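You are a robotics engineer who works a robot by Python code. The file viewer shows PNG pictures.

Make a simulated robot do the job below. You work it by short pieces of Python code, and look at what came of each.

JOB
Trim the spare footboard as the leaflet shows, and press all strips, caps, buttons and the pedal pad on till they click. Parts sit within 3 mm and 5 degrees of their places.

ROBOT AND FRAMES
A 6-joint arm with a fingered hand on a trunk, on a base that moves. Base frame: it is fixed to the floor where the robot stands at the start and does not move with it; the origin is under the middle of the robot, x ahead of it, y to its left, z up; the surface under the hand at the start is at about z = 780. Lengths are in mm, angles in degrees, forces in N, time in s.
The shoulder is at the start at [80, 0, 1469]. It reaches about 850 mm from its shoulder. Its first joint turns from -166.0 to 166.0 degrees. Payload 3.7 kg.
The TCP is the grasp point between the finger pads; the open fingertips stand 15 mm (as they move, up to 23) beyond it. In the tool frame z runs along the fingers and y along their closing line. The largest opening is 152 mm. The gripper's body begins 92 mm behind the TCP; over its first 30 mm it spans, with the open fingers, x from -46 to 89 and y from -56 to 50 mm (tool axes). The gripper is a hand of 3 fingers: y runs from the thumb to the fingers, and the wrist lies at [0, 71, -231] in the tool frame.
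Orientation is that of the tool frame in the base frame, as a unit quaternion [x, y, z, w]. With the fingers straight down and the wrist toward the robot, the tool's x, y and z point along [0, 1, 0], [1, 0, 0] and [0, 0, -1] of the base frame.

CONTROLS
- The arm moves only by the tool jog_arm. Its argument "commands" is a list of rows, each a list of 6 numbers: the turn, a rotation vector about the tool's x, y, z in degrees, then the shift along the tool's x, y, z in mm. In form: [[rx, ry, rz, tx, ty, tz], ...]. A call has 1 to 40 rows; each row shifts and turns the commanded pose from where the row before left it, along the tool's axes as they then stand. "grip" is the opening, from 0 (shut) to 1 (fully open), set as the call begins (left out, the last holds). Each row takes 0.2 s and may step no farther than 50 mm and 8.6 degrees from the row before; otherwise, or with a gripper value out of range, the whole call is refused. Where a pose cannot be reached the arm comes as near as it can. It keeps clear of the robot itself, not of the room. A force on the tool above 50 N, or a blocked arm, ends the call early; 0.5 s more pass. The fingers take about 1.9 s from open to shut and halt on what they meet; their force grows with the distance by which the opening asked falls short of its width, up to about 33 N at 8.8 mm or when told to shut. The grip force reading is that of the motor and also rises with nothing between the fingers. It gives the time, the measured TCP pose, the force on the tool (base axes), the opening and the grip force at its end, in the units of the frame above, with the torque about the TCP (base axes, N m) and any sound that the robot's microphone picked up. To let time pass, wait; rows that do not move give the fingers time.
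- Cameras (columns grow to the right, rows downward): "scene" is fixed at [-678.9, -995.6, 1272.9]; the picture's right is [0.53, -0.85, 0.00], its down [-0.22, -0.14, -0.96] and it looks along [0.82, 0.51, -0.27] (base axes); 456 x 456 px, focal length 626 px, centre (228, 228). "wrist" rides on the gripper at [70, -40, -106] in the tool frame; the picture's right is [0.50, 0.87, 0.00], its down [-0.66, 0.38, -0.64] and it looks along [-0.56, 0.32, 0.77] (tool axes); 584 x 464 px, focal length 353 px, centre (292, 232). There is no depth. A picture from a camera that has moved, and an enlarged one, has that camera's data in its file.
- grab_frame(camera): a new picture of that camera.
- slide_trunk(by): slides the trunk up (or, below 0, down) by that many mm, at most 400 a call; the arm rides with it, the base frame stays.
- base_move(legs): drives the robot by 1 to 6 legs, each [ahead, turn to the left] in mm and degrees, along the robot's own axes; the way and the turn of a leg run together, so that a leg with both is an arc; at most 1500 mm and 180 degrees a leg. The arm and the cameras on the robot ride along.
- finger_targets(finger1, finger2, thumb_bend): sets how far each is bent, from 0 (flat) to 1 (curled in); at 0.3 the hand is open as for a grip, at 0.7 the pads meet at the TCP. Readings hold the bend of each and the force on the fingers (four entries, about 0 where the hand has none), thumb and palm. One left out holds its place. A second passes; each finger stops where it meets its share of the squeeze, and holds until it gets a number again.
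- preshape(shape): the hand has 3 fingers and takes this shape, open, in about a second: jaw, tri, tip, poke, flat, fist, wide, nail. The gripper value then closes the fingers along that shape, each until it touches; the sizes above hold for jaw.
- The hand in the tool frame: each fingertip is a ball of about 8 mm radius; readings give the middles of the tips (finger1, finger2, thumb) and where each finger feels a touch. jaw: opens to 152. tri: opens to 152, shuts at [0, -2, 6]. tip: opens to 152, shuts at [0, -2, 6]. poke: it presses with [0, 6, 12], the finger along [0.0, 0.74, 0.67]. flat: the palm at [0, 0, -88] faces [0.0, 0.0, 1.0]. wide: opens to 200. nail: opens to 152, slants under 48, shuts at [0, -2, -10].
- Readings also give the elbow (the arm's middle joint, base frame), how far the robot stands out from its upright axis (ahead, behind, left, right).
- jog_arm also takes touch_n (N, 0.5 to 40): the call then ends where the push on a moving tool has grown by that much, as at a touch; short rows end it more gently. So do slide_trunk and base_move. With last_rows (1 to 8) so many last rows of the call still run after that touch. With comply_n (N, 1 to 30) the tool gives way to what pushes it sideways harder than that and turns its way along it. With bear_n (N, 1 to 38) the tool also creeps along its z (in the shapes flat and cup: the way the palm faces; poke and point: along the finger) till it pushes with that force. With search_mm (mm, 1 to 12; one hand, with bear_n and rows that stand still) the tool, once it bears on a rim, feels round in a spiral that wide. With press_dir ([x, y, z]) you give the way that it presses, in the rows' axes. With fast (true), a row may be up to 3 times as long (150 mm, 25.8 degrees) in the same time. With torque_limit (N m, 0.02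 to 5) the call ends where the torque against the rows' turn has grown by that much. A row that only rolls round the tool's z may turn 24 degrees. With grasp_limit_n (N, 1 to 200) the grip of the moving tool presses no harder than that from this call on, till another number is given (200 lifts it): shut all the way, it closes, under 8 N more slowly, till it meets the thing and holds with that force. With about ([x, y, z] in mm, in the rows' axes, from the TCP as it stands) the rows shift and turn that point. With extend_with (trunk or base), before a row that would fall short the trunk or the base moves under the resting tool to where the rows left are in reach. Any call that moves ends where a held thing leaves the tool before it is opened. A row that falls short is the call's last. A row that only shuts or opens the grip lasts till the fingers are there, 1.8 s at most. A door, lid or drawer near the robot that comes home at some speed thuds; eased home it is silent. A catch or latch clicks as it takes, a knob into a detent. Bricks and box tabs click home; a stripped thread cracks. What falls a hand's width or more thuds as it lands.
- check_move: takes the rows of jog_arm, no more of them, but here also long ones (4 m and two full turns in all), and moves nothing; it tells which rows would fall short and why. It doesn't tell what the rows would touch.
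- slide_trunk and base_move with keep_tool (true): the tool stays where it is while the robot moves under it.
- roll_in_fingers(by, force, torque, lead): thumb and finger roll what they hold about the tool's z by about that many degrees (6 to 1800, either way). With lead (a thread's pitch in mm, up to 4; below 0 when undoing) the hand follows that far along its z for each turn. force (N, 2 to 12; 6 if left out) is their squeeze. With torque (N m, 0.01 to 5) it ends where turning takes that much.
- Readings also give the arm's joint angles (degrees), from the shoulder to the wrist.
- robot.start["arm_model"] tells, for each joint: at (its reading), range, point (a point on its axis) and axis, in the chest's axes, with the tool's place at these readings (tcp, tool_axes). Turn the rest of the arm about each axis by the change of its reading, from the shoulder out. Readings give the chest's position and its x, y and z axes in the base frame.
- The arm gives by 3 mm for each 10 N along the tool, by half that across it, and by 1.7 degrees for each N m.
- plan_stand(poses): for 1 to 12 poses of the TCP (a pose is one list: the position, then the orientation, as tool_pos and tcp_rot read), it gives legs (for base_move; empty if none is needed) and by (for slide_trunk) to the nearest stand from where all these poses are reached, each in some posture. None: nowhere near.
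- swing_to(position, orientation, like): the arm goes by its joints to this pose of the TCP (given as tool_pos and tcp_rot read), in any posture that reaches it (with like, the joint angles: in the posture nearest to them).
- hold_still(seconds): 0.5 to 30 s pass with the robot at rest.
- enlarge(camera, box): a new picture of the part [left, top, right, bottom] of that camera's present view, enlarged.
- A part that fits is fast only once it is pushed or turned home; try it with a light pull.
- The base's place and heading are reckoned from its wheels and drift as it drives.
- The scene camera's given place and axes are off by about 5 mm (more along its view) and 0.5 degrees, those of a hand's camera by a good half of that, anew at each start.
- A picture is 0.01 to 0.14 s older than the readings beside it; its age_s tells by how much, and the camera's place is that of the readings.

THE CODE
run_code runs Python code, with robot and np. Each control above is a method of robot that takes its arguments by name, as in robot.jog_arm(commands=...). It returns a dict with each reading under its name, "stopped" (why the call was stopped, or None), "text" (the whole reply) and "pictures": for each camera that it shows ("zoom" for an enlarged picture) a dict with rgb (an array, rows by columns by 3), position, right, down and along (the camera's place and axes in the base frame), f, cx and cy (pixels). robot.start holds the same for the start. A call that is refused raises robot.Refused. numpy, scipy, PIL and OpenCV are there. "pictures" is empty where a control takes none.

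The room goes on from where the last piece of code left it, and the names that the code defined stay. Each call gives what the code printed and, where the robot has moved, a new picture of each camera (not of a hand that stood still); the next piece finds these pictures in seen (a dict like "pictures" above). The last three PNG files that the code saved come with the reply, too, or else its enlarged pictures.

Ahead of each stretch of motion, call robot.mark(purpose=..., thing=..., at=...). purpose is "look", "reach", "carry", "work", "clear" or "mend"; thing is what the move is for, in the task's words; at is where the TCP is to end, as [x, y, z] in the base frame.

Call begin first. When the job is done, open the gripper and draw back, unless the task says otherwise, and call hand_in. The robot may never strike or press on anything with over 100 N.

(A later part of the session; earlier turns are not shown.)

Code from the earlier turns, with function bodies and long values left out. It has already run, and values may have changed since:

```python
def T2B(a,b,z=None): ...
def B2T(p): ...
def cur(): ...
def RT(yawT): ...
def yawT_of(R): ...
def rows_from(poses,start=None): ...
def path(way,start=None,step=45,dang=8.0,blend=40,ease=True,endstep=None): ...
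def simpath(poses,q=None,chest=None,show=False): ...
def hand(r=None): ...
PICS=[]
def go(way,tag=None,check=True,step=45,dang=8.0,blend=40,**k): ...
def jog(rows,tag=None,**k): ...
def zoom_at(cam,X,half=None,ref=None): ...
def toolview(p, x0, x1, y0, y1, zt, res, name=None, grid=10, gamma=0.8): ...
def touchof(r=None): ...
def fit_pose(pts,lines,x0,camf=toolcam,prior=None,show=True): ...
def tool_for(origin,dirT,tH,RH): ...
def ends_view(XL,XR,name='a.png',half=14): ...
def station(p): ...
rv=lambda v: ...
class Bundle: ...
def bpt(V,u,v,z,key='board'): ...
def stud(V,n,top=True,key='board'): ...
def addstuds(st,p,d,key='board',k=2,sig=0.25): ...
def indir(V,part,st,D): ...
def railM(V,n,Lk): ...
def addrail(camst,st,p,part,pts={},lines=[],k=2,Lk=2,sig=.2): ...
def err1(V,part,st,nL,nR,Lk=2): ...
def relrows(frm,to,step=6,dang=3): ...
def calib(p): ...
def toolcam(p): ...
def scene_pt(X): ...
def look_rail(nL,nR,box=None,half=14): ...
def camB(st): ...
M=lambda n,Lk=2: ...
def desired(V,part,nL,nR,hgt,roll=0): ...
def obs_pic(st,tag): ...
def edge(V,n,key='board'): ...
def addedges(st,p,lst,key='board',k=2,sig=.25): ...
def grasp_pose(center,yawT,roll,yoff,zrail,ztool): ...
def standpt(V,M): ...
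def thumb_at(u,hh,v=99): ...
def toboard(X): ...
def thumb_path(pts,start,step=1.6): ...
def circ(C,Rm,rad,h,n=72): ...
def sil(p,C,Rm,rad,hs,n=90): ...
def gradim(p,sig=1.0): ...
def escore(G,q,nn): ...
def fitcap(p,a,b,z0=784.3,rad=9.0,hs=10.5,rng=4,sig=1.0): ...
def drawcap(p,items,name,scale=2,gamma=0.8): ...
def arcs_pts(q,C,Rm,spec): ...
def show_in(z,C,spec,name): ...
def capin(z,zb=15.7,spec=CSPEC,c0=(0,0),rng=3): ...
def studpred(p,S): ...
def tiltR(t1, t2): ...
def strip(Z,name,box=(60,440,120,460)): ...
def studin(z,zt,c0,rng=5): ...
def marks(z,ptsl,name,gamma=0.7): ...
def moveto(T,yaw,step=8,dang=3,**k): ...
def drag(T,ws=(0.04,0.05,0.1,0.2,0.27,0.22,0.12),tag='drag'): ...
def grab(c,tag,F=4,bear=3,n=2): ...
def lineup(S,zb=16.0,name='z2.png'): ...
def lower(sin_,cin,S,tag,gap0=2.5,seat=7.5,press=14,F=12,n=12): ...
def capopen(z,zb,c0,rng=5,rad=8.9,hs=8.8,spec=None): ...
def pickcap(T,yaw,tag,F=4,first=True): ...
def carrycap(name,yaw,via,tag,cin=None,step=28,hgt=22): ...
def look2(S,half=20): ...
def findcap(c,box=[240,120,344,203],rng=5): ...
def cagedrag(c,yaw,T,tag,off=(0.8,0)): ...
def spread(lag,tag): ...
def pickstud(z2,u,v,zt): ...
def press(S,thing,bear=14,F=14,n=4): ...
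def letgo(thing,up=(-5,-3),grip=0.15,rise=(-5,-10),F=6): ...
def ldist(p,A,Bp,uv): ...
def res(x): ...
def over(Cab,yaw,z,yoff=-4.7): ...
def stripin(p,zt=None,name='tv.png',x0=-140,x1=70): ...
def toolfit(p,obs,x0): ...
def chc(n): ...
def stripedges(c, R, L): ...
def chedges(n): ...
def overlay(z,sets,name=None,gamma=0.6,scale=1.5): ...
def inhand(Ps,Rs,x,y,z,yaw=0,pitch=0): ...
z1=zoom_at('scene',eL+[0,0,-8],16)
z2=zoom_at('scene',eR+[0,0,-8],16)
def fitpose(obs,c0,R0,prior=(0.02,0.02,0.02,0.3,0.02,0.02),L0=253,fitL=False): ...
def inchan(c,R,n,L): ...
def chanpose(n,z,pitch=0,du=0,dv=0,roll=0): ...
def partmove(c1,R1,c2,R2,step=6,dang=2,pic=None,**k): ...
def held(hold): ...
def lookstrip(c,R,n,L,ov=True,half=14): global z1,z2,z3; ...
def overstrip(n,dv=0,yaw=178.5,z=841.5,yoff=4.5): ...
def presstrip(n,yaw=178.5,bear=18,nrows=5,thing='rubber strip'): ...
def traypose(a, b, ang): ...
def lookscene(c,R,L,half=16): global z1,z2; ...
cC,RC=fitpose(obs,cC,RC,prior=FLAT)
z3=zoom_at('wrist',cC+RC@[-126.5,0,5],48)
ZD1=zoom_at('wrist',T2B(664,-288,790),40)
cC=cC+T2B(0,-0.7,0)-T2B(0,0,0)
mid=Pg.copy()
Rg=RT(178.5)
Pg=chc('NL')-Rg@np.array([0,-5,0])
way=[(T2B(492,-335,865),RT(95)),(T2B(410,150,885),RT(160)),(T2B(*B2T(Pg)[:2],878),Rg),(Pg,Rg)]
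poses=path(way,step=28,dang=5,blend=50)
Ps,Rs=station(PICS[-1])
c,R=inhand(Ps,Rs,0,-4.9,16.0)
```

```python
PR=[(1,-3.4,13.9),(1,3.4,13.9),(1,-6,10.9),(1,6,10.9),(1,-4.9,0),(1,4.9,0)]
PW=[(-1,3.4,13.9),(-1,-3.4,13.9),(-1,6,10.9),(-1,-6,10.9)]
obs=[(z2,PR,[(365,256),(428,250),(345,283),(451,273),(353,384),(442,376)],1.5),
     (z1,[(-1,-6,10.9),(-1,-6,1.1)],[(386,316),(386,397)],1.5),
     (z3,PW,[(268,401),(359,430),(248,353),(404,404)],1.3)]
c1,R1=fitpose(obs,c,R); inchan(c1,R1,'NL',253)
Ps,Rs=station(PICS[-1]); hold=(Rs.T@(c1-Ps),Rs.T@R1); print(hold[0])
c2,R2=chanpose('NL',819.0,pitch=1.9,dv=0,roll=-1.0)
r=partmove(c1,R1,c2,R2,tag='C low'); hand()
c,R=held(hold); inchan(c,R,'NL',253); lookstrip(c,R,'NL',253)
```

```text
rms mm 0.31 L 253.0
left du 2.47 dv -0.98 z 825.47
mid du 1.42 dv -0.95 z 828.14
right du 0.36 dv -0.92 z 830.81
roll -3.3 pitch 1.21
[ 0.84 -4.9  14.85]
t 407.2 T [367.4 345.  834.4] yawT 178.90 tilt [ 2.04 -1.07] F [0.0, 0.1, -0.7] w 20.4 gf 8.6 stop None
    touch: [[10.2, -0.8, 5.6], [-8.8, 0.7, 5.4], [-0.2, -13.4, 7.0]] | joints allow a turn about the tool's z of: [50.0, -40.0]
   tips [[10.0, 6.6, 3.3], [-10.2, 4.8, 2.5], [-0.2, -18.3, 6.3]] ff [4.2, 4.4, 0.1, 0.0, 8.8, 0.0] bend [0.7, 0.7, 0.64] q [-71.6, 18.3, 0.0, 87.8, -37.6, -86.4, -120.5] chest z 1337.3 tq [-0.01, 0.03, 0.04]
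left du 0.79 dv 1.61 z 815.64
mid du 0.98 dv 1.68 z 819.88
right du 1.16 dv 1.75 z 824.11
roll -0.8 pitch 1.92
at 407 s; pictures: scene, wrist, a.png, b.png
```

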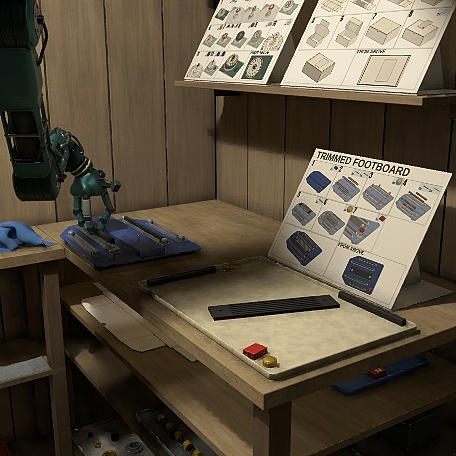

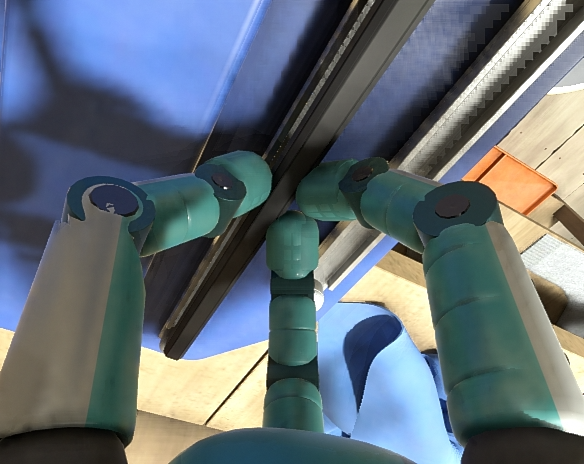

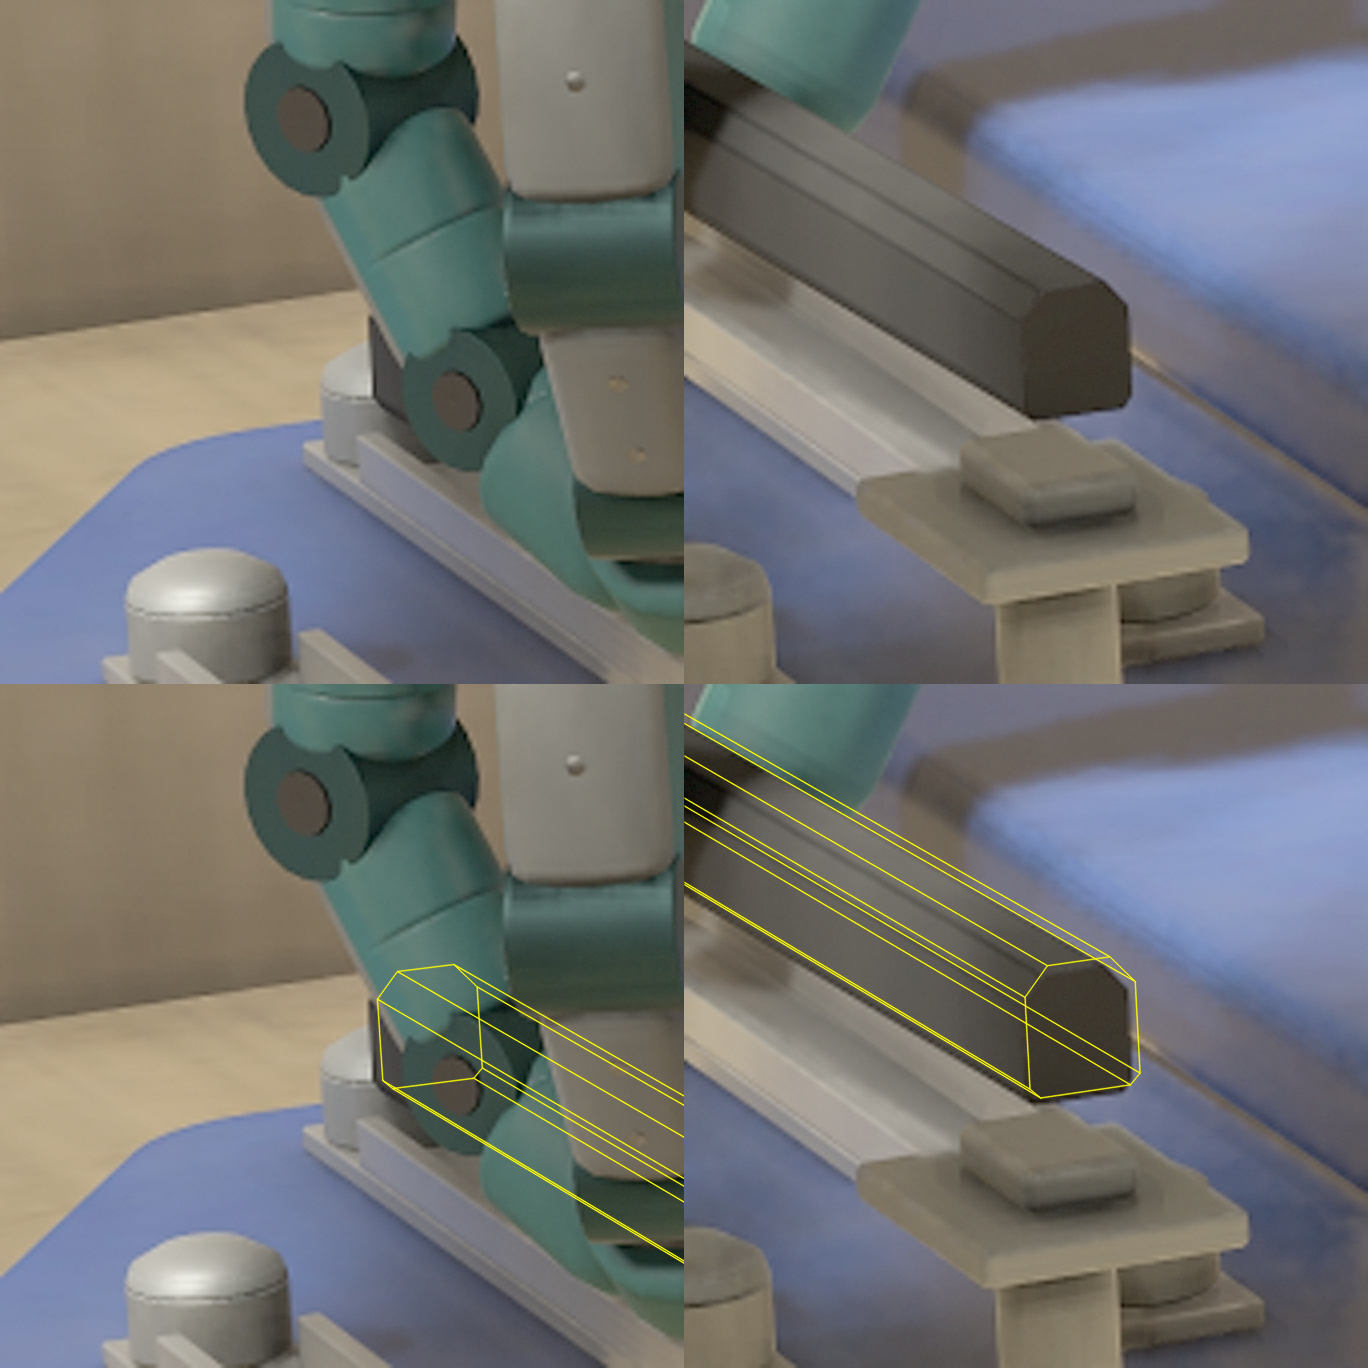

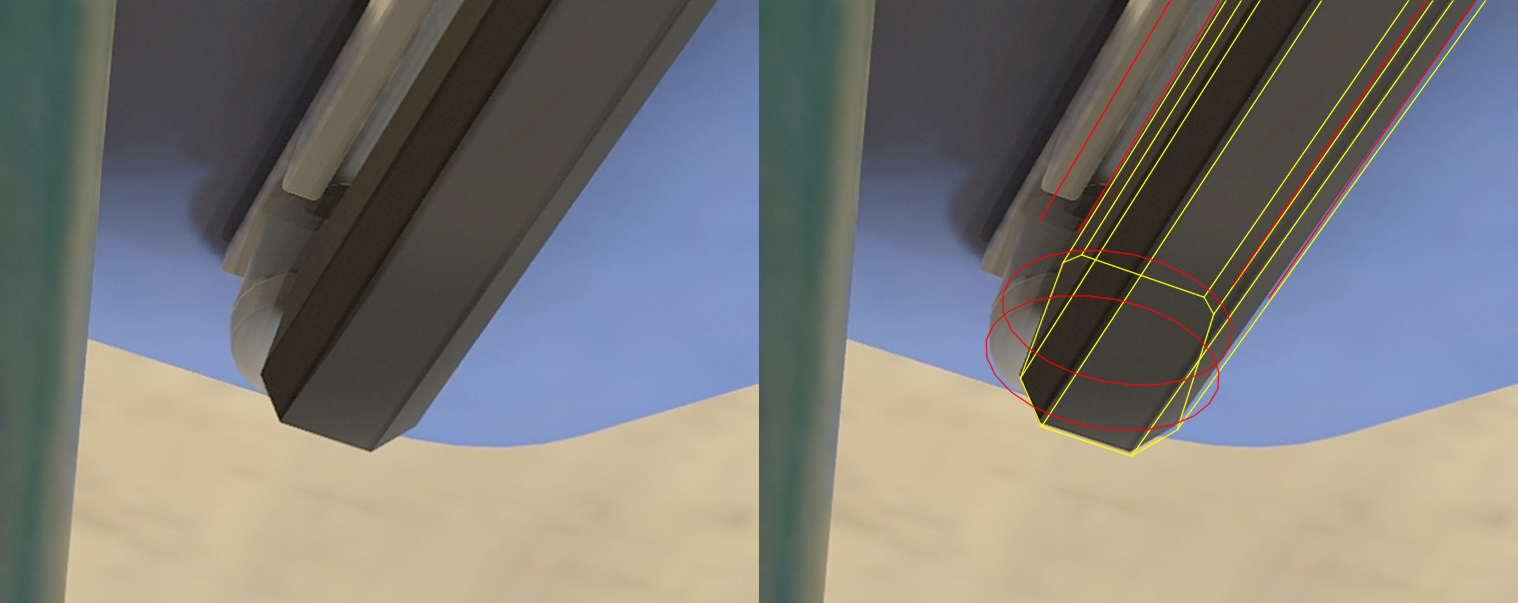

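```python
def lowerstrip(c,R,n,z,pitch,dul,dur,dv,L,thing,tag,steps=10,roll=-0.8):
    c2,R2=chanpose(n,z,pitch=pitch,dv=dv,du=(dul+dur)/2,roll=roll); R2=rv([0,0,np.degrees((dur-dul)/L)])@R2
    inchan(c2,R2,n,L)
    Ps,Rs=station(PICS[-1]); D=R2@R.T; P2=c2+D@(Ps-c)
    rows=rows_from([(P2,D@Rs)]+[(P2-[0,0,1.0*i],D@Rs) for i in range(1,steps)],(Ps,Rs))
    robot.mark(purpose='carry',thing=thing,at=(P2-[0,0,6]).tolist())
    r=jog(rows,touch_n=2.5,tag=tag); hand()
lowerstrip(c,R,'NL',818.7,2.0,0.6,0.2,-0.7,253,'second long rubber strip','C down')
c,R=held(hold); inchan(c,R,'NL',253); lookstrip(c,R,'NL',253)
```

```text
left du 0.60 dv -0.78 z 814.29
mid du 0.40 dv -0.70 z 818.70
right du 0.20 dv -0.62 z 823.11
roll -0.8 pitch 2.0
t 409.4 T [365.4 342.8 825.1] yawT 178.90 tilt [ 2.04 -1.07] F [-0.6, 0.0, 0.2] w 20.4 gf 9.0 stop None
    touch: [[10.4, -1.0, 5.5], [-8.8, 0.6, 7.0], [0.1, -13.5, 6.1]] | joints allow a turn about the tool's z of: [60.0, -40.0]
   tips [[10.5, 5.1, 3.8], [-8.8, 4.6, 2.3], [-0.2, -18.3, 6.3]] ff [3.9, 5.7, 0.0, 0.1, 9.2, 0.0] bend [0.7, 0.7, 0.64] q [-71.6, 17.6, 0.0, 86.7, -37.6, -84.8, -119.5] chest z 1337.3 tq [0.04, -0.02, 0.02]
left du -0.37 dv -0.96 z 807.01
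mid du 0.03 dv -0.89 z 811.15
right du 0.42 dv -0.83 z 815.28
roll -0.8 pitch 1.87
at 409 s; pictures: scene, wrist, a.png, b.png
```

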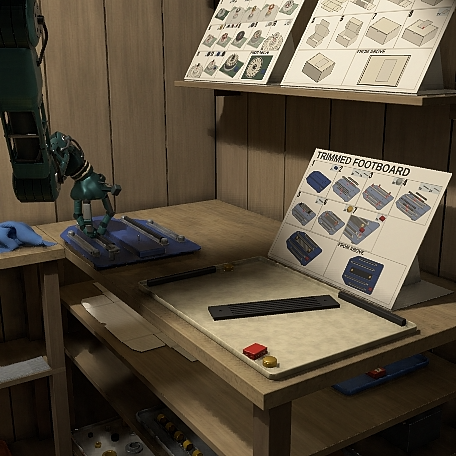

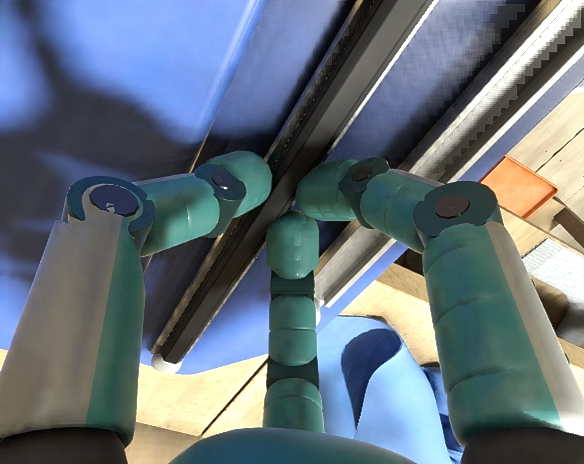

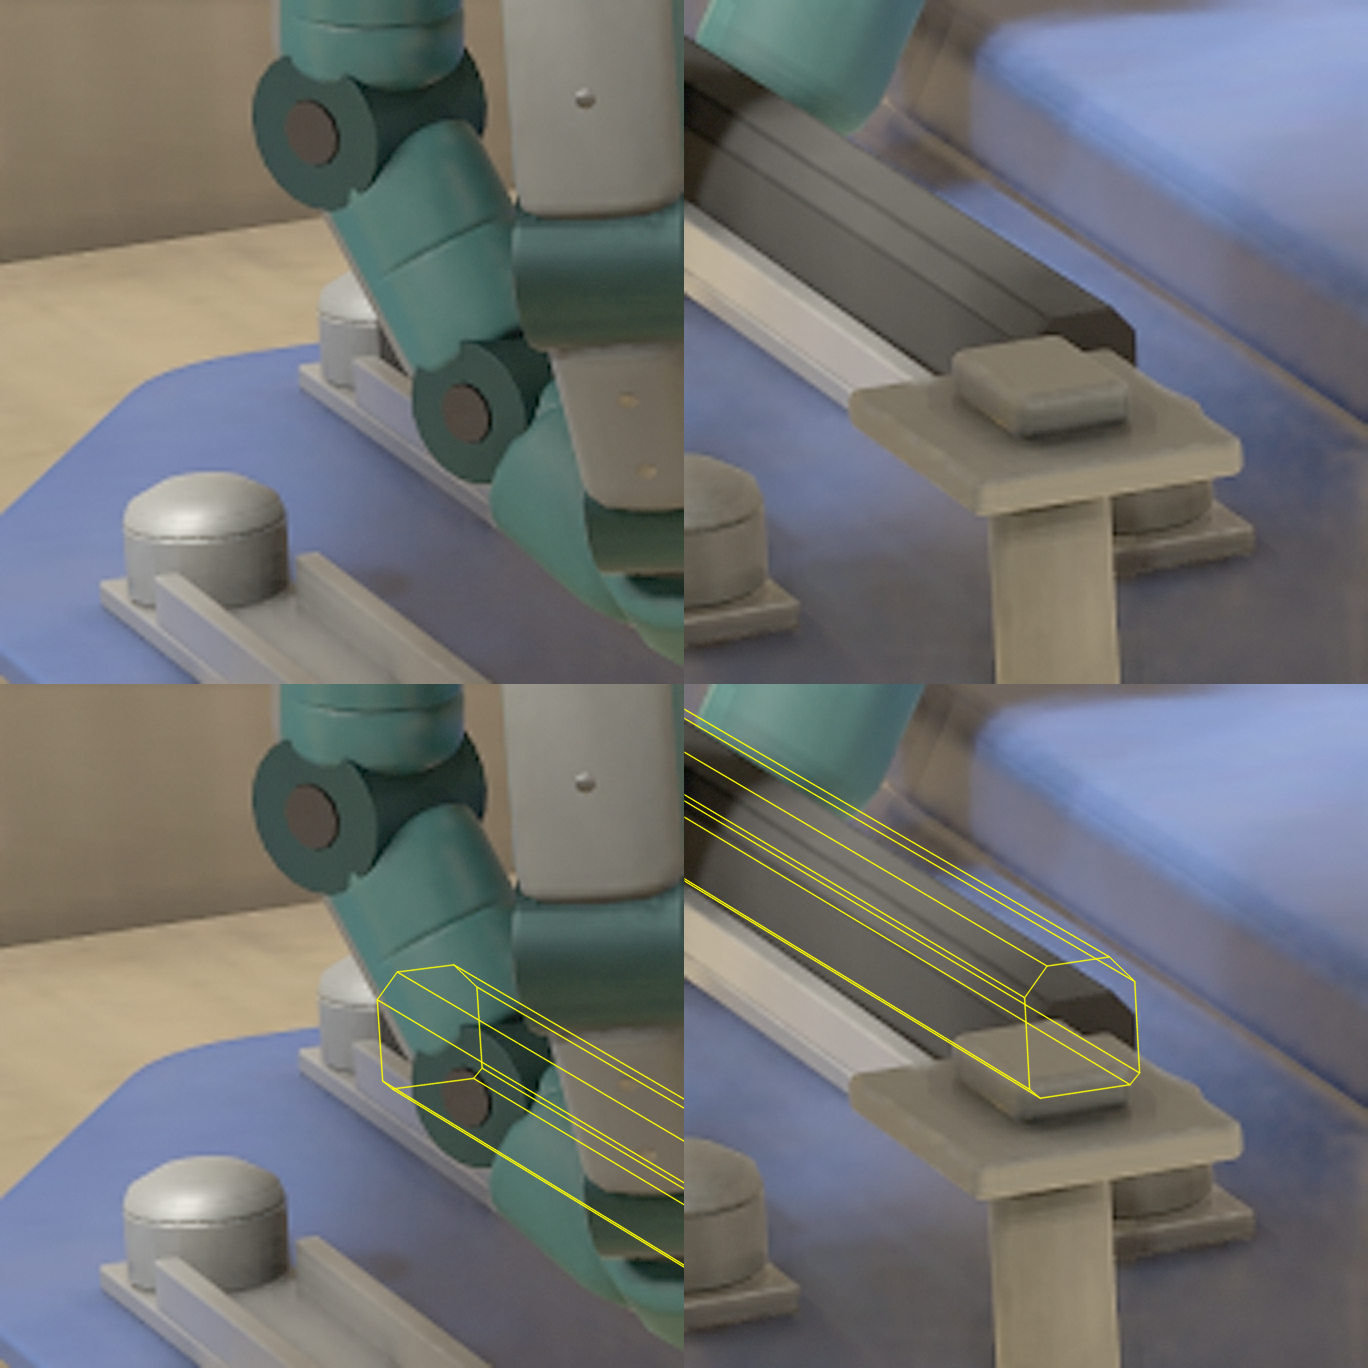

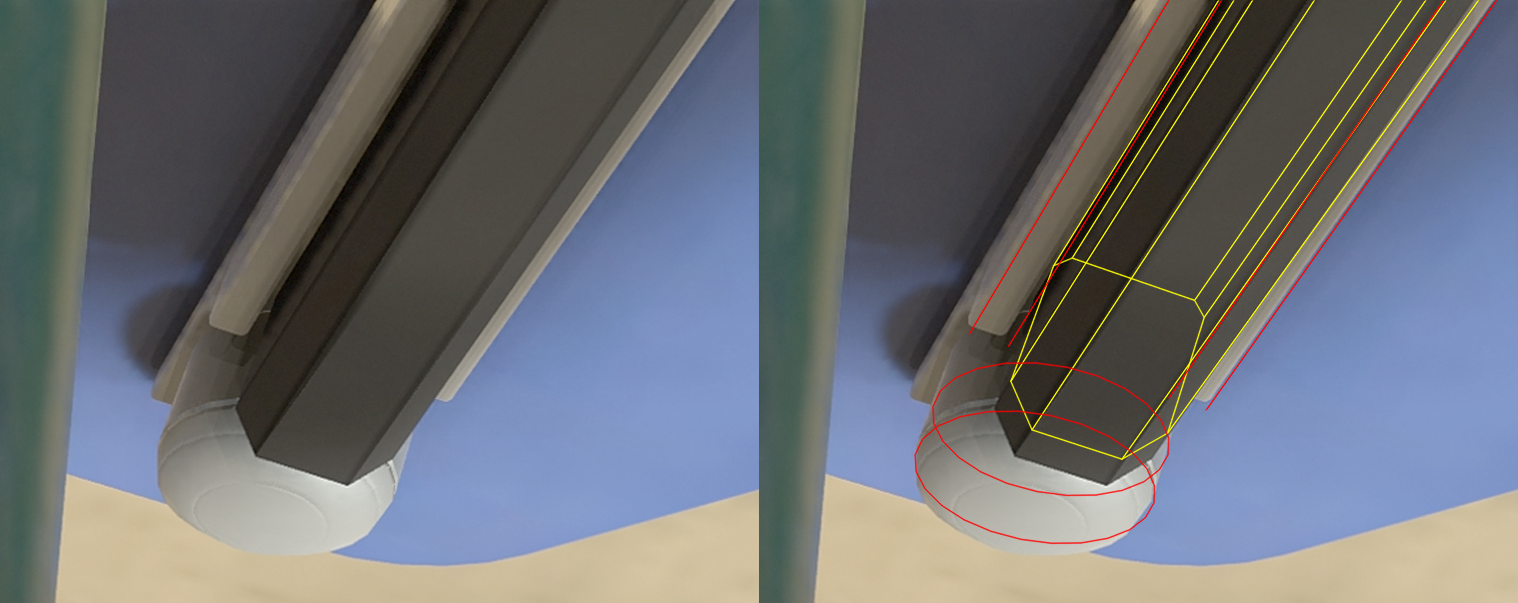

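```python
robot.mark(purpose='clear',thing='second long rubber strip',at=(cur()[0]+[0,0,14]).tolist())
r=jog([[0,0,0,0,0,0]],grip=0.17,grasp_limit_n=12,tag='C released'); hand()
c,R=chanpose('NL',808.4); lookstrip(c,R,'NL',253)
```

```text
t 410.7 T [365.3 342.9 825.3] yawT 178.90 tilt [ 2.01 -0.91] F [-0.7, 1.4, 1.2] w 25.6 gf 0.1 stop None
    mean force: [-0.19, -0.13, 0.97] | touch: [-, [-10.4, 2.5, 12.4], -] | joints allow a turn about the tool's z of: [60.0, -40.0]
   tips [[11.3, 7.1, 2.5], [-11.3, 7.6, 2.8], [-1.1, -21.2, 5.3]] ff [0.0, 1.5, 0.1, 0.0, 0.1, 0.0] bend [0.69, 0.69, 0.63] q [-71.6, 17.6, 0.0, 86.7, -37.6, -84.8, -119.5] chest z 1337.3 tq [0.04, 0.01, 0.0]
at 411 s; pictures: scene, wrist, a.png, b.png
```

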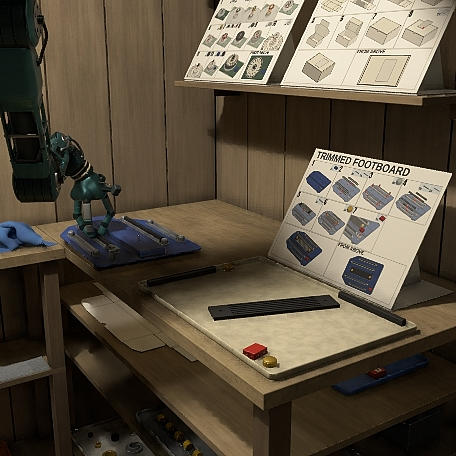

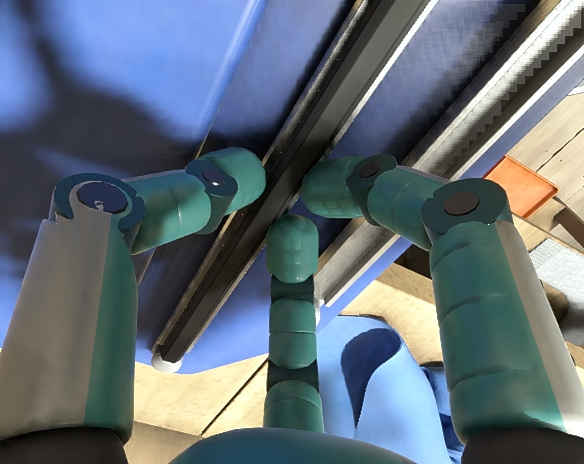

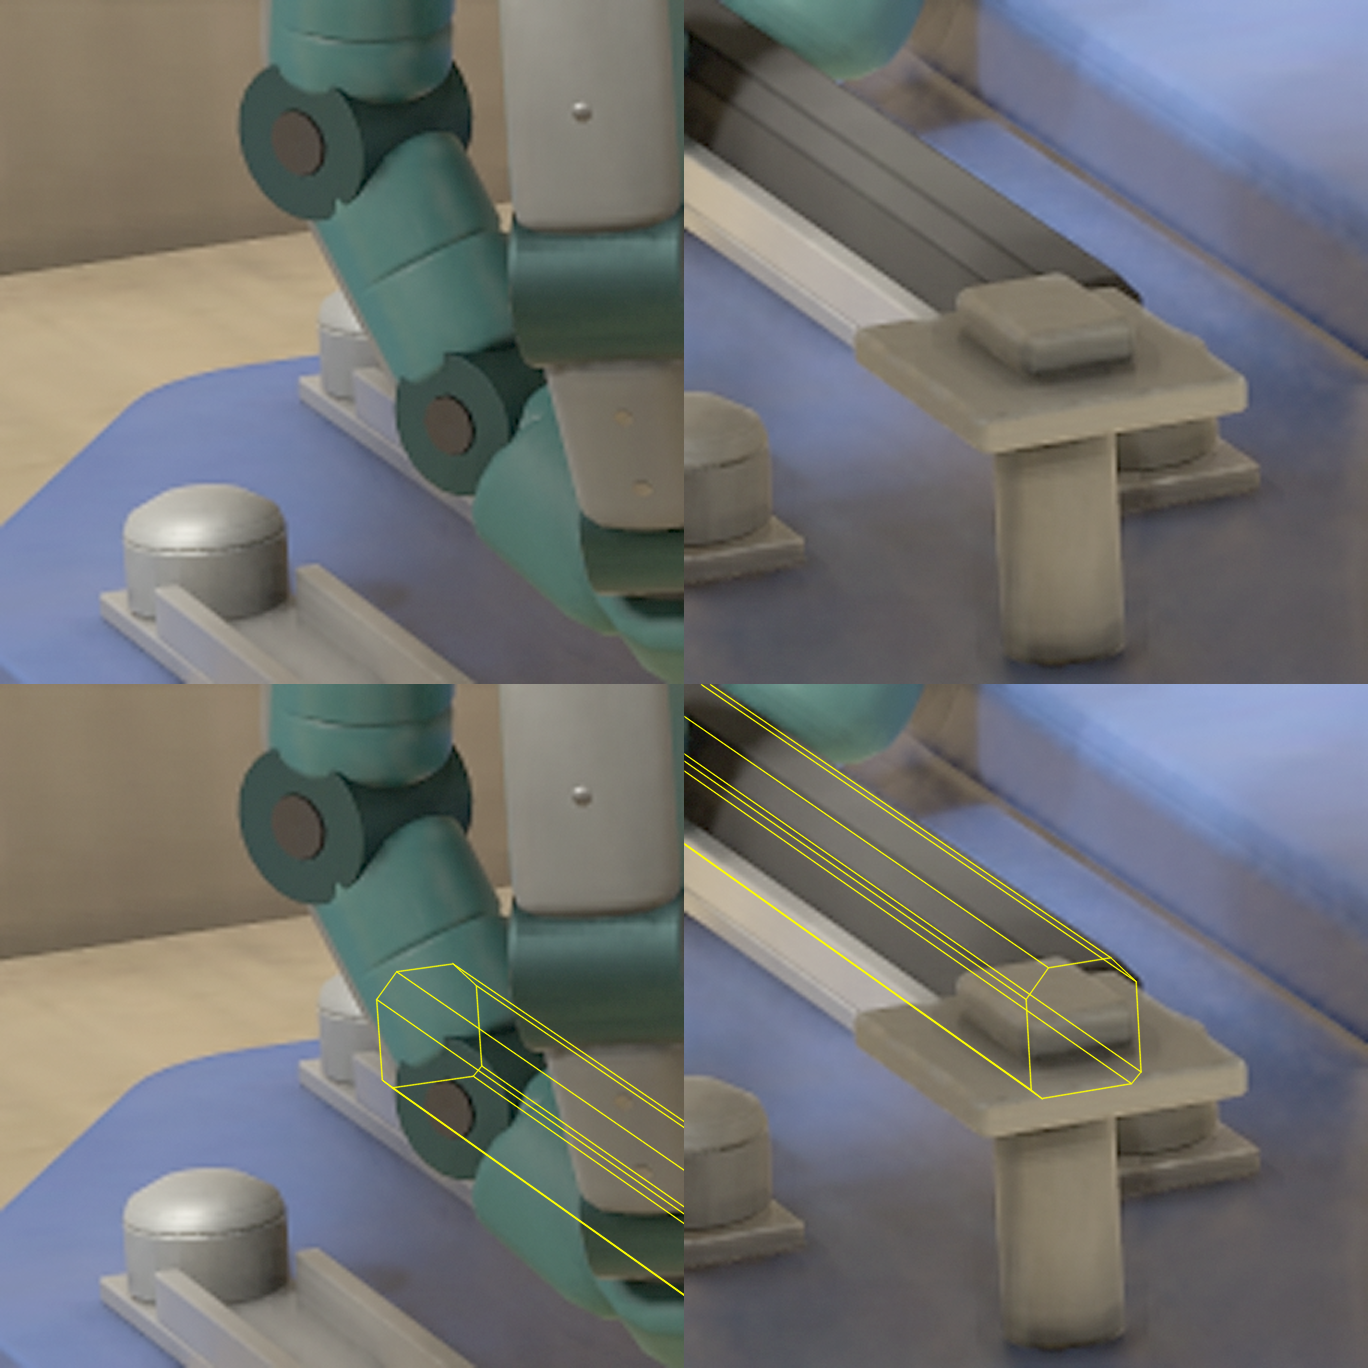

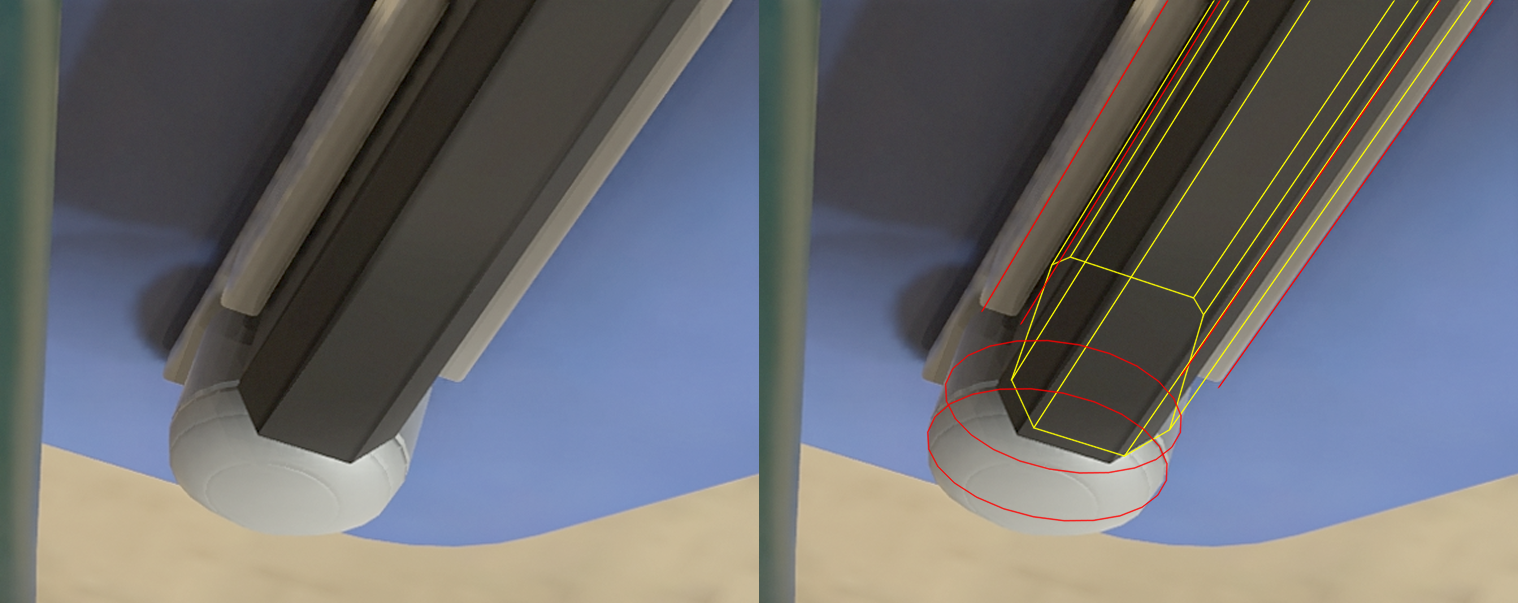

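```python
r=presstrip('NL',thing='second long rubber strip')
c,R=chanpose('NL',807.4); lookstrip(c,R,'NL',253)
```

```text
t 411.6 T [366.6 342.9 839.3] yawT 178.99 tilt [ 2.01 -0.91] F [0.4, 0.1, -0.6] w 25.5 gf 0.2 stop None
    joints allow a turn about the tool's z of: [50.0, -40.0]
t 412.7 T [377.  340.4 839.3] yawT 178.31 tilt [-0.35 -0.32] F [-0.4, 0.3, -0.2] w 2.1 gf 0.1 stop None
    joints allow a turn about the tool's z of: [50.0, -40.0]
t 414.0 T [374.8 342.2 837.4] yawT 178.47 tilt [0.13 0.19] F [-4.2, -0.6, 17.4] w 0.0 gf 16.4 stop None
    mean force: [-2.63, -1.02, 16.32] | joints allow a turn about the tool's z of: [60.0, -40.0] | heard: snap
   tips [[5.6, 3.9, 7.2], [-6.2, 2.7, 6.6], [-0.3, -6.4, 5.7]] ff [0.1, 0.0, 0.1, 0.0, 0.0, 0.1] bend [0.7, 0.7, 0.7] q [-69.2, 19.3, 0.0, 87.0, -34.9, -85.9, -121.5] chest z 1337.3 tq [0.03, 0.09, -0.01]
t the tool's z of: [60.0, -40.0]
trunk travel left (down, up): [-697.0, 143.0]
robot x, y, heading: [24.9, -7.0, -33.0]
stands out: [363.0, 268.0, 441.0, 304.0]
chest position: [23.5, -9.5, 1337.3]
chest axes: [[0.8405, -0.5419, 0.0015], [0.5419, 0.8405, 0.0019], [-0.0023, -0.0008, 1.0]]
heard: snap
at 414 s; pictures: scene, wrist, a.png, b.png
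```

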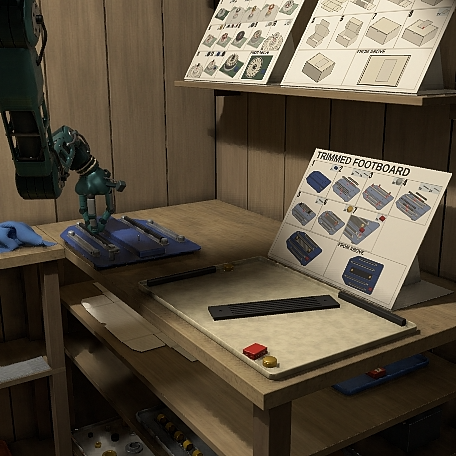

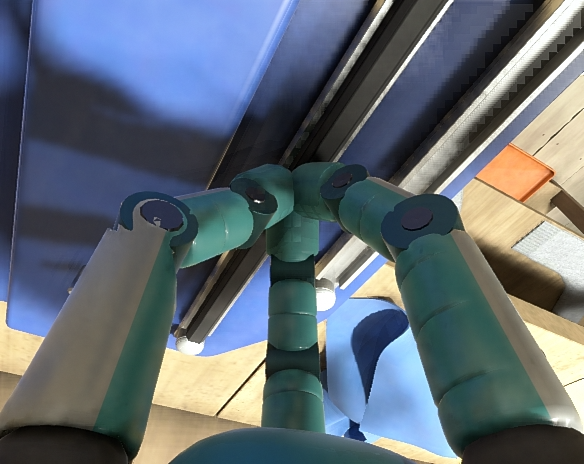

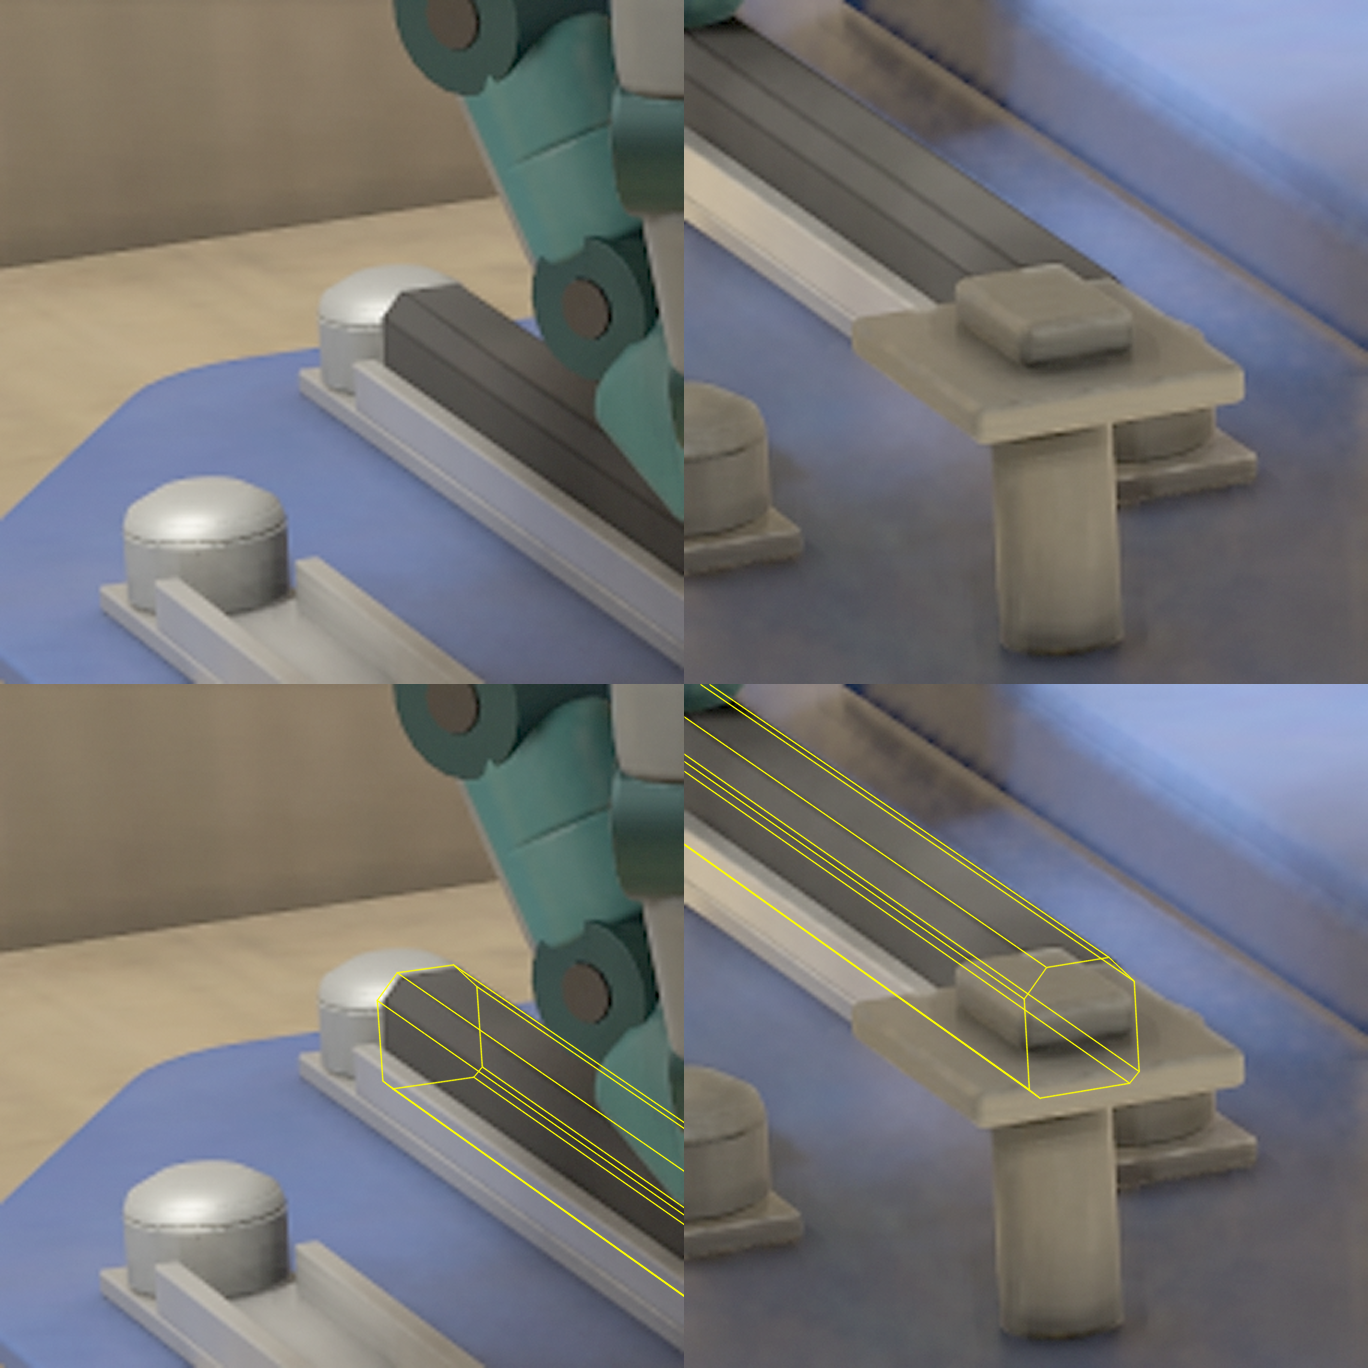

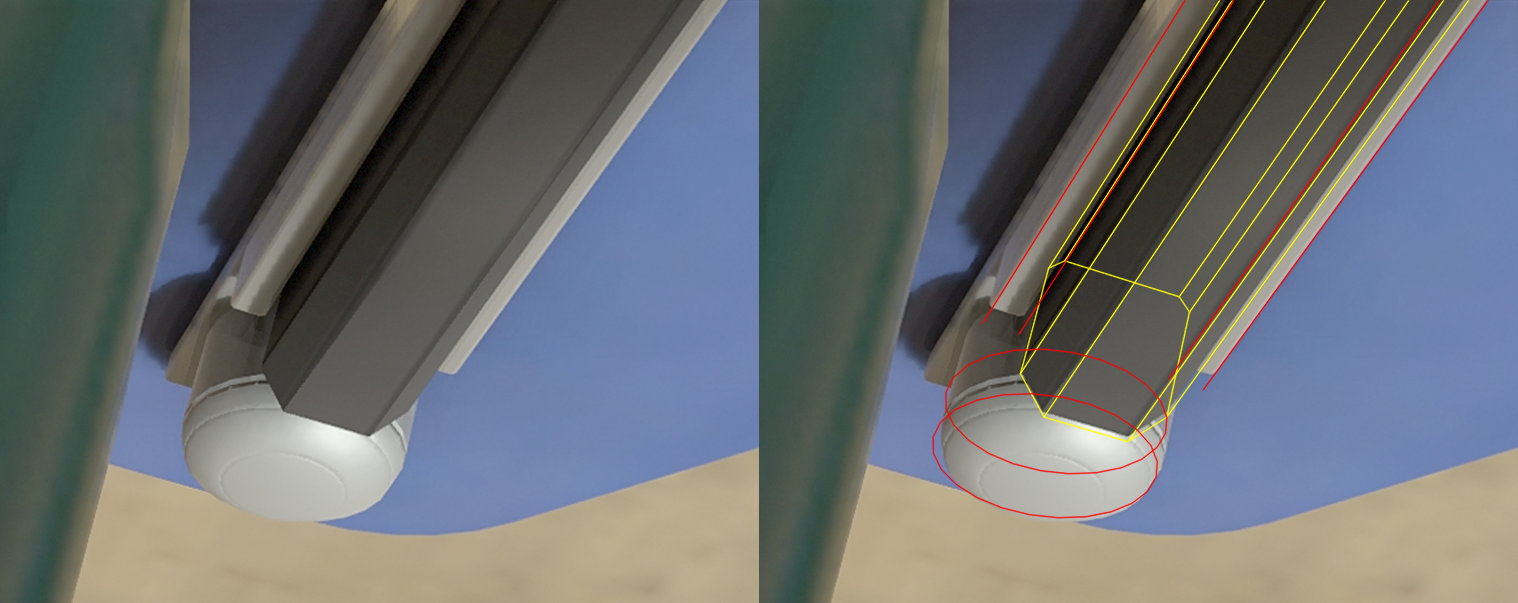

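```python
cA,RA=traypose(446,-4.3,180)
lookscene(cA,RA,174,half=14); zA1,zA2=z1,z2
import shutil; shutil.copy('a.png','A.png')
cD,RD=traypose(664,-372,270)
lookscene(cD,RD,174,half=16); zD1,zD2=z1,z2
import os; os.rename('a.png','D.png')
overlay(ZD1,[(stripedges(cD,RD,174),(255,255,0))],'b.png',scale=1.5);
```

```text
at 414 s; pictures: A.png, D.png, b.png
```

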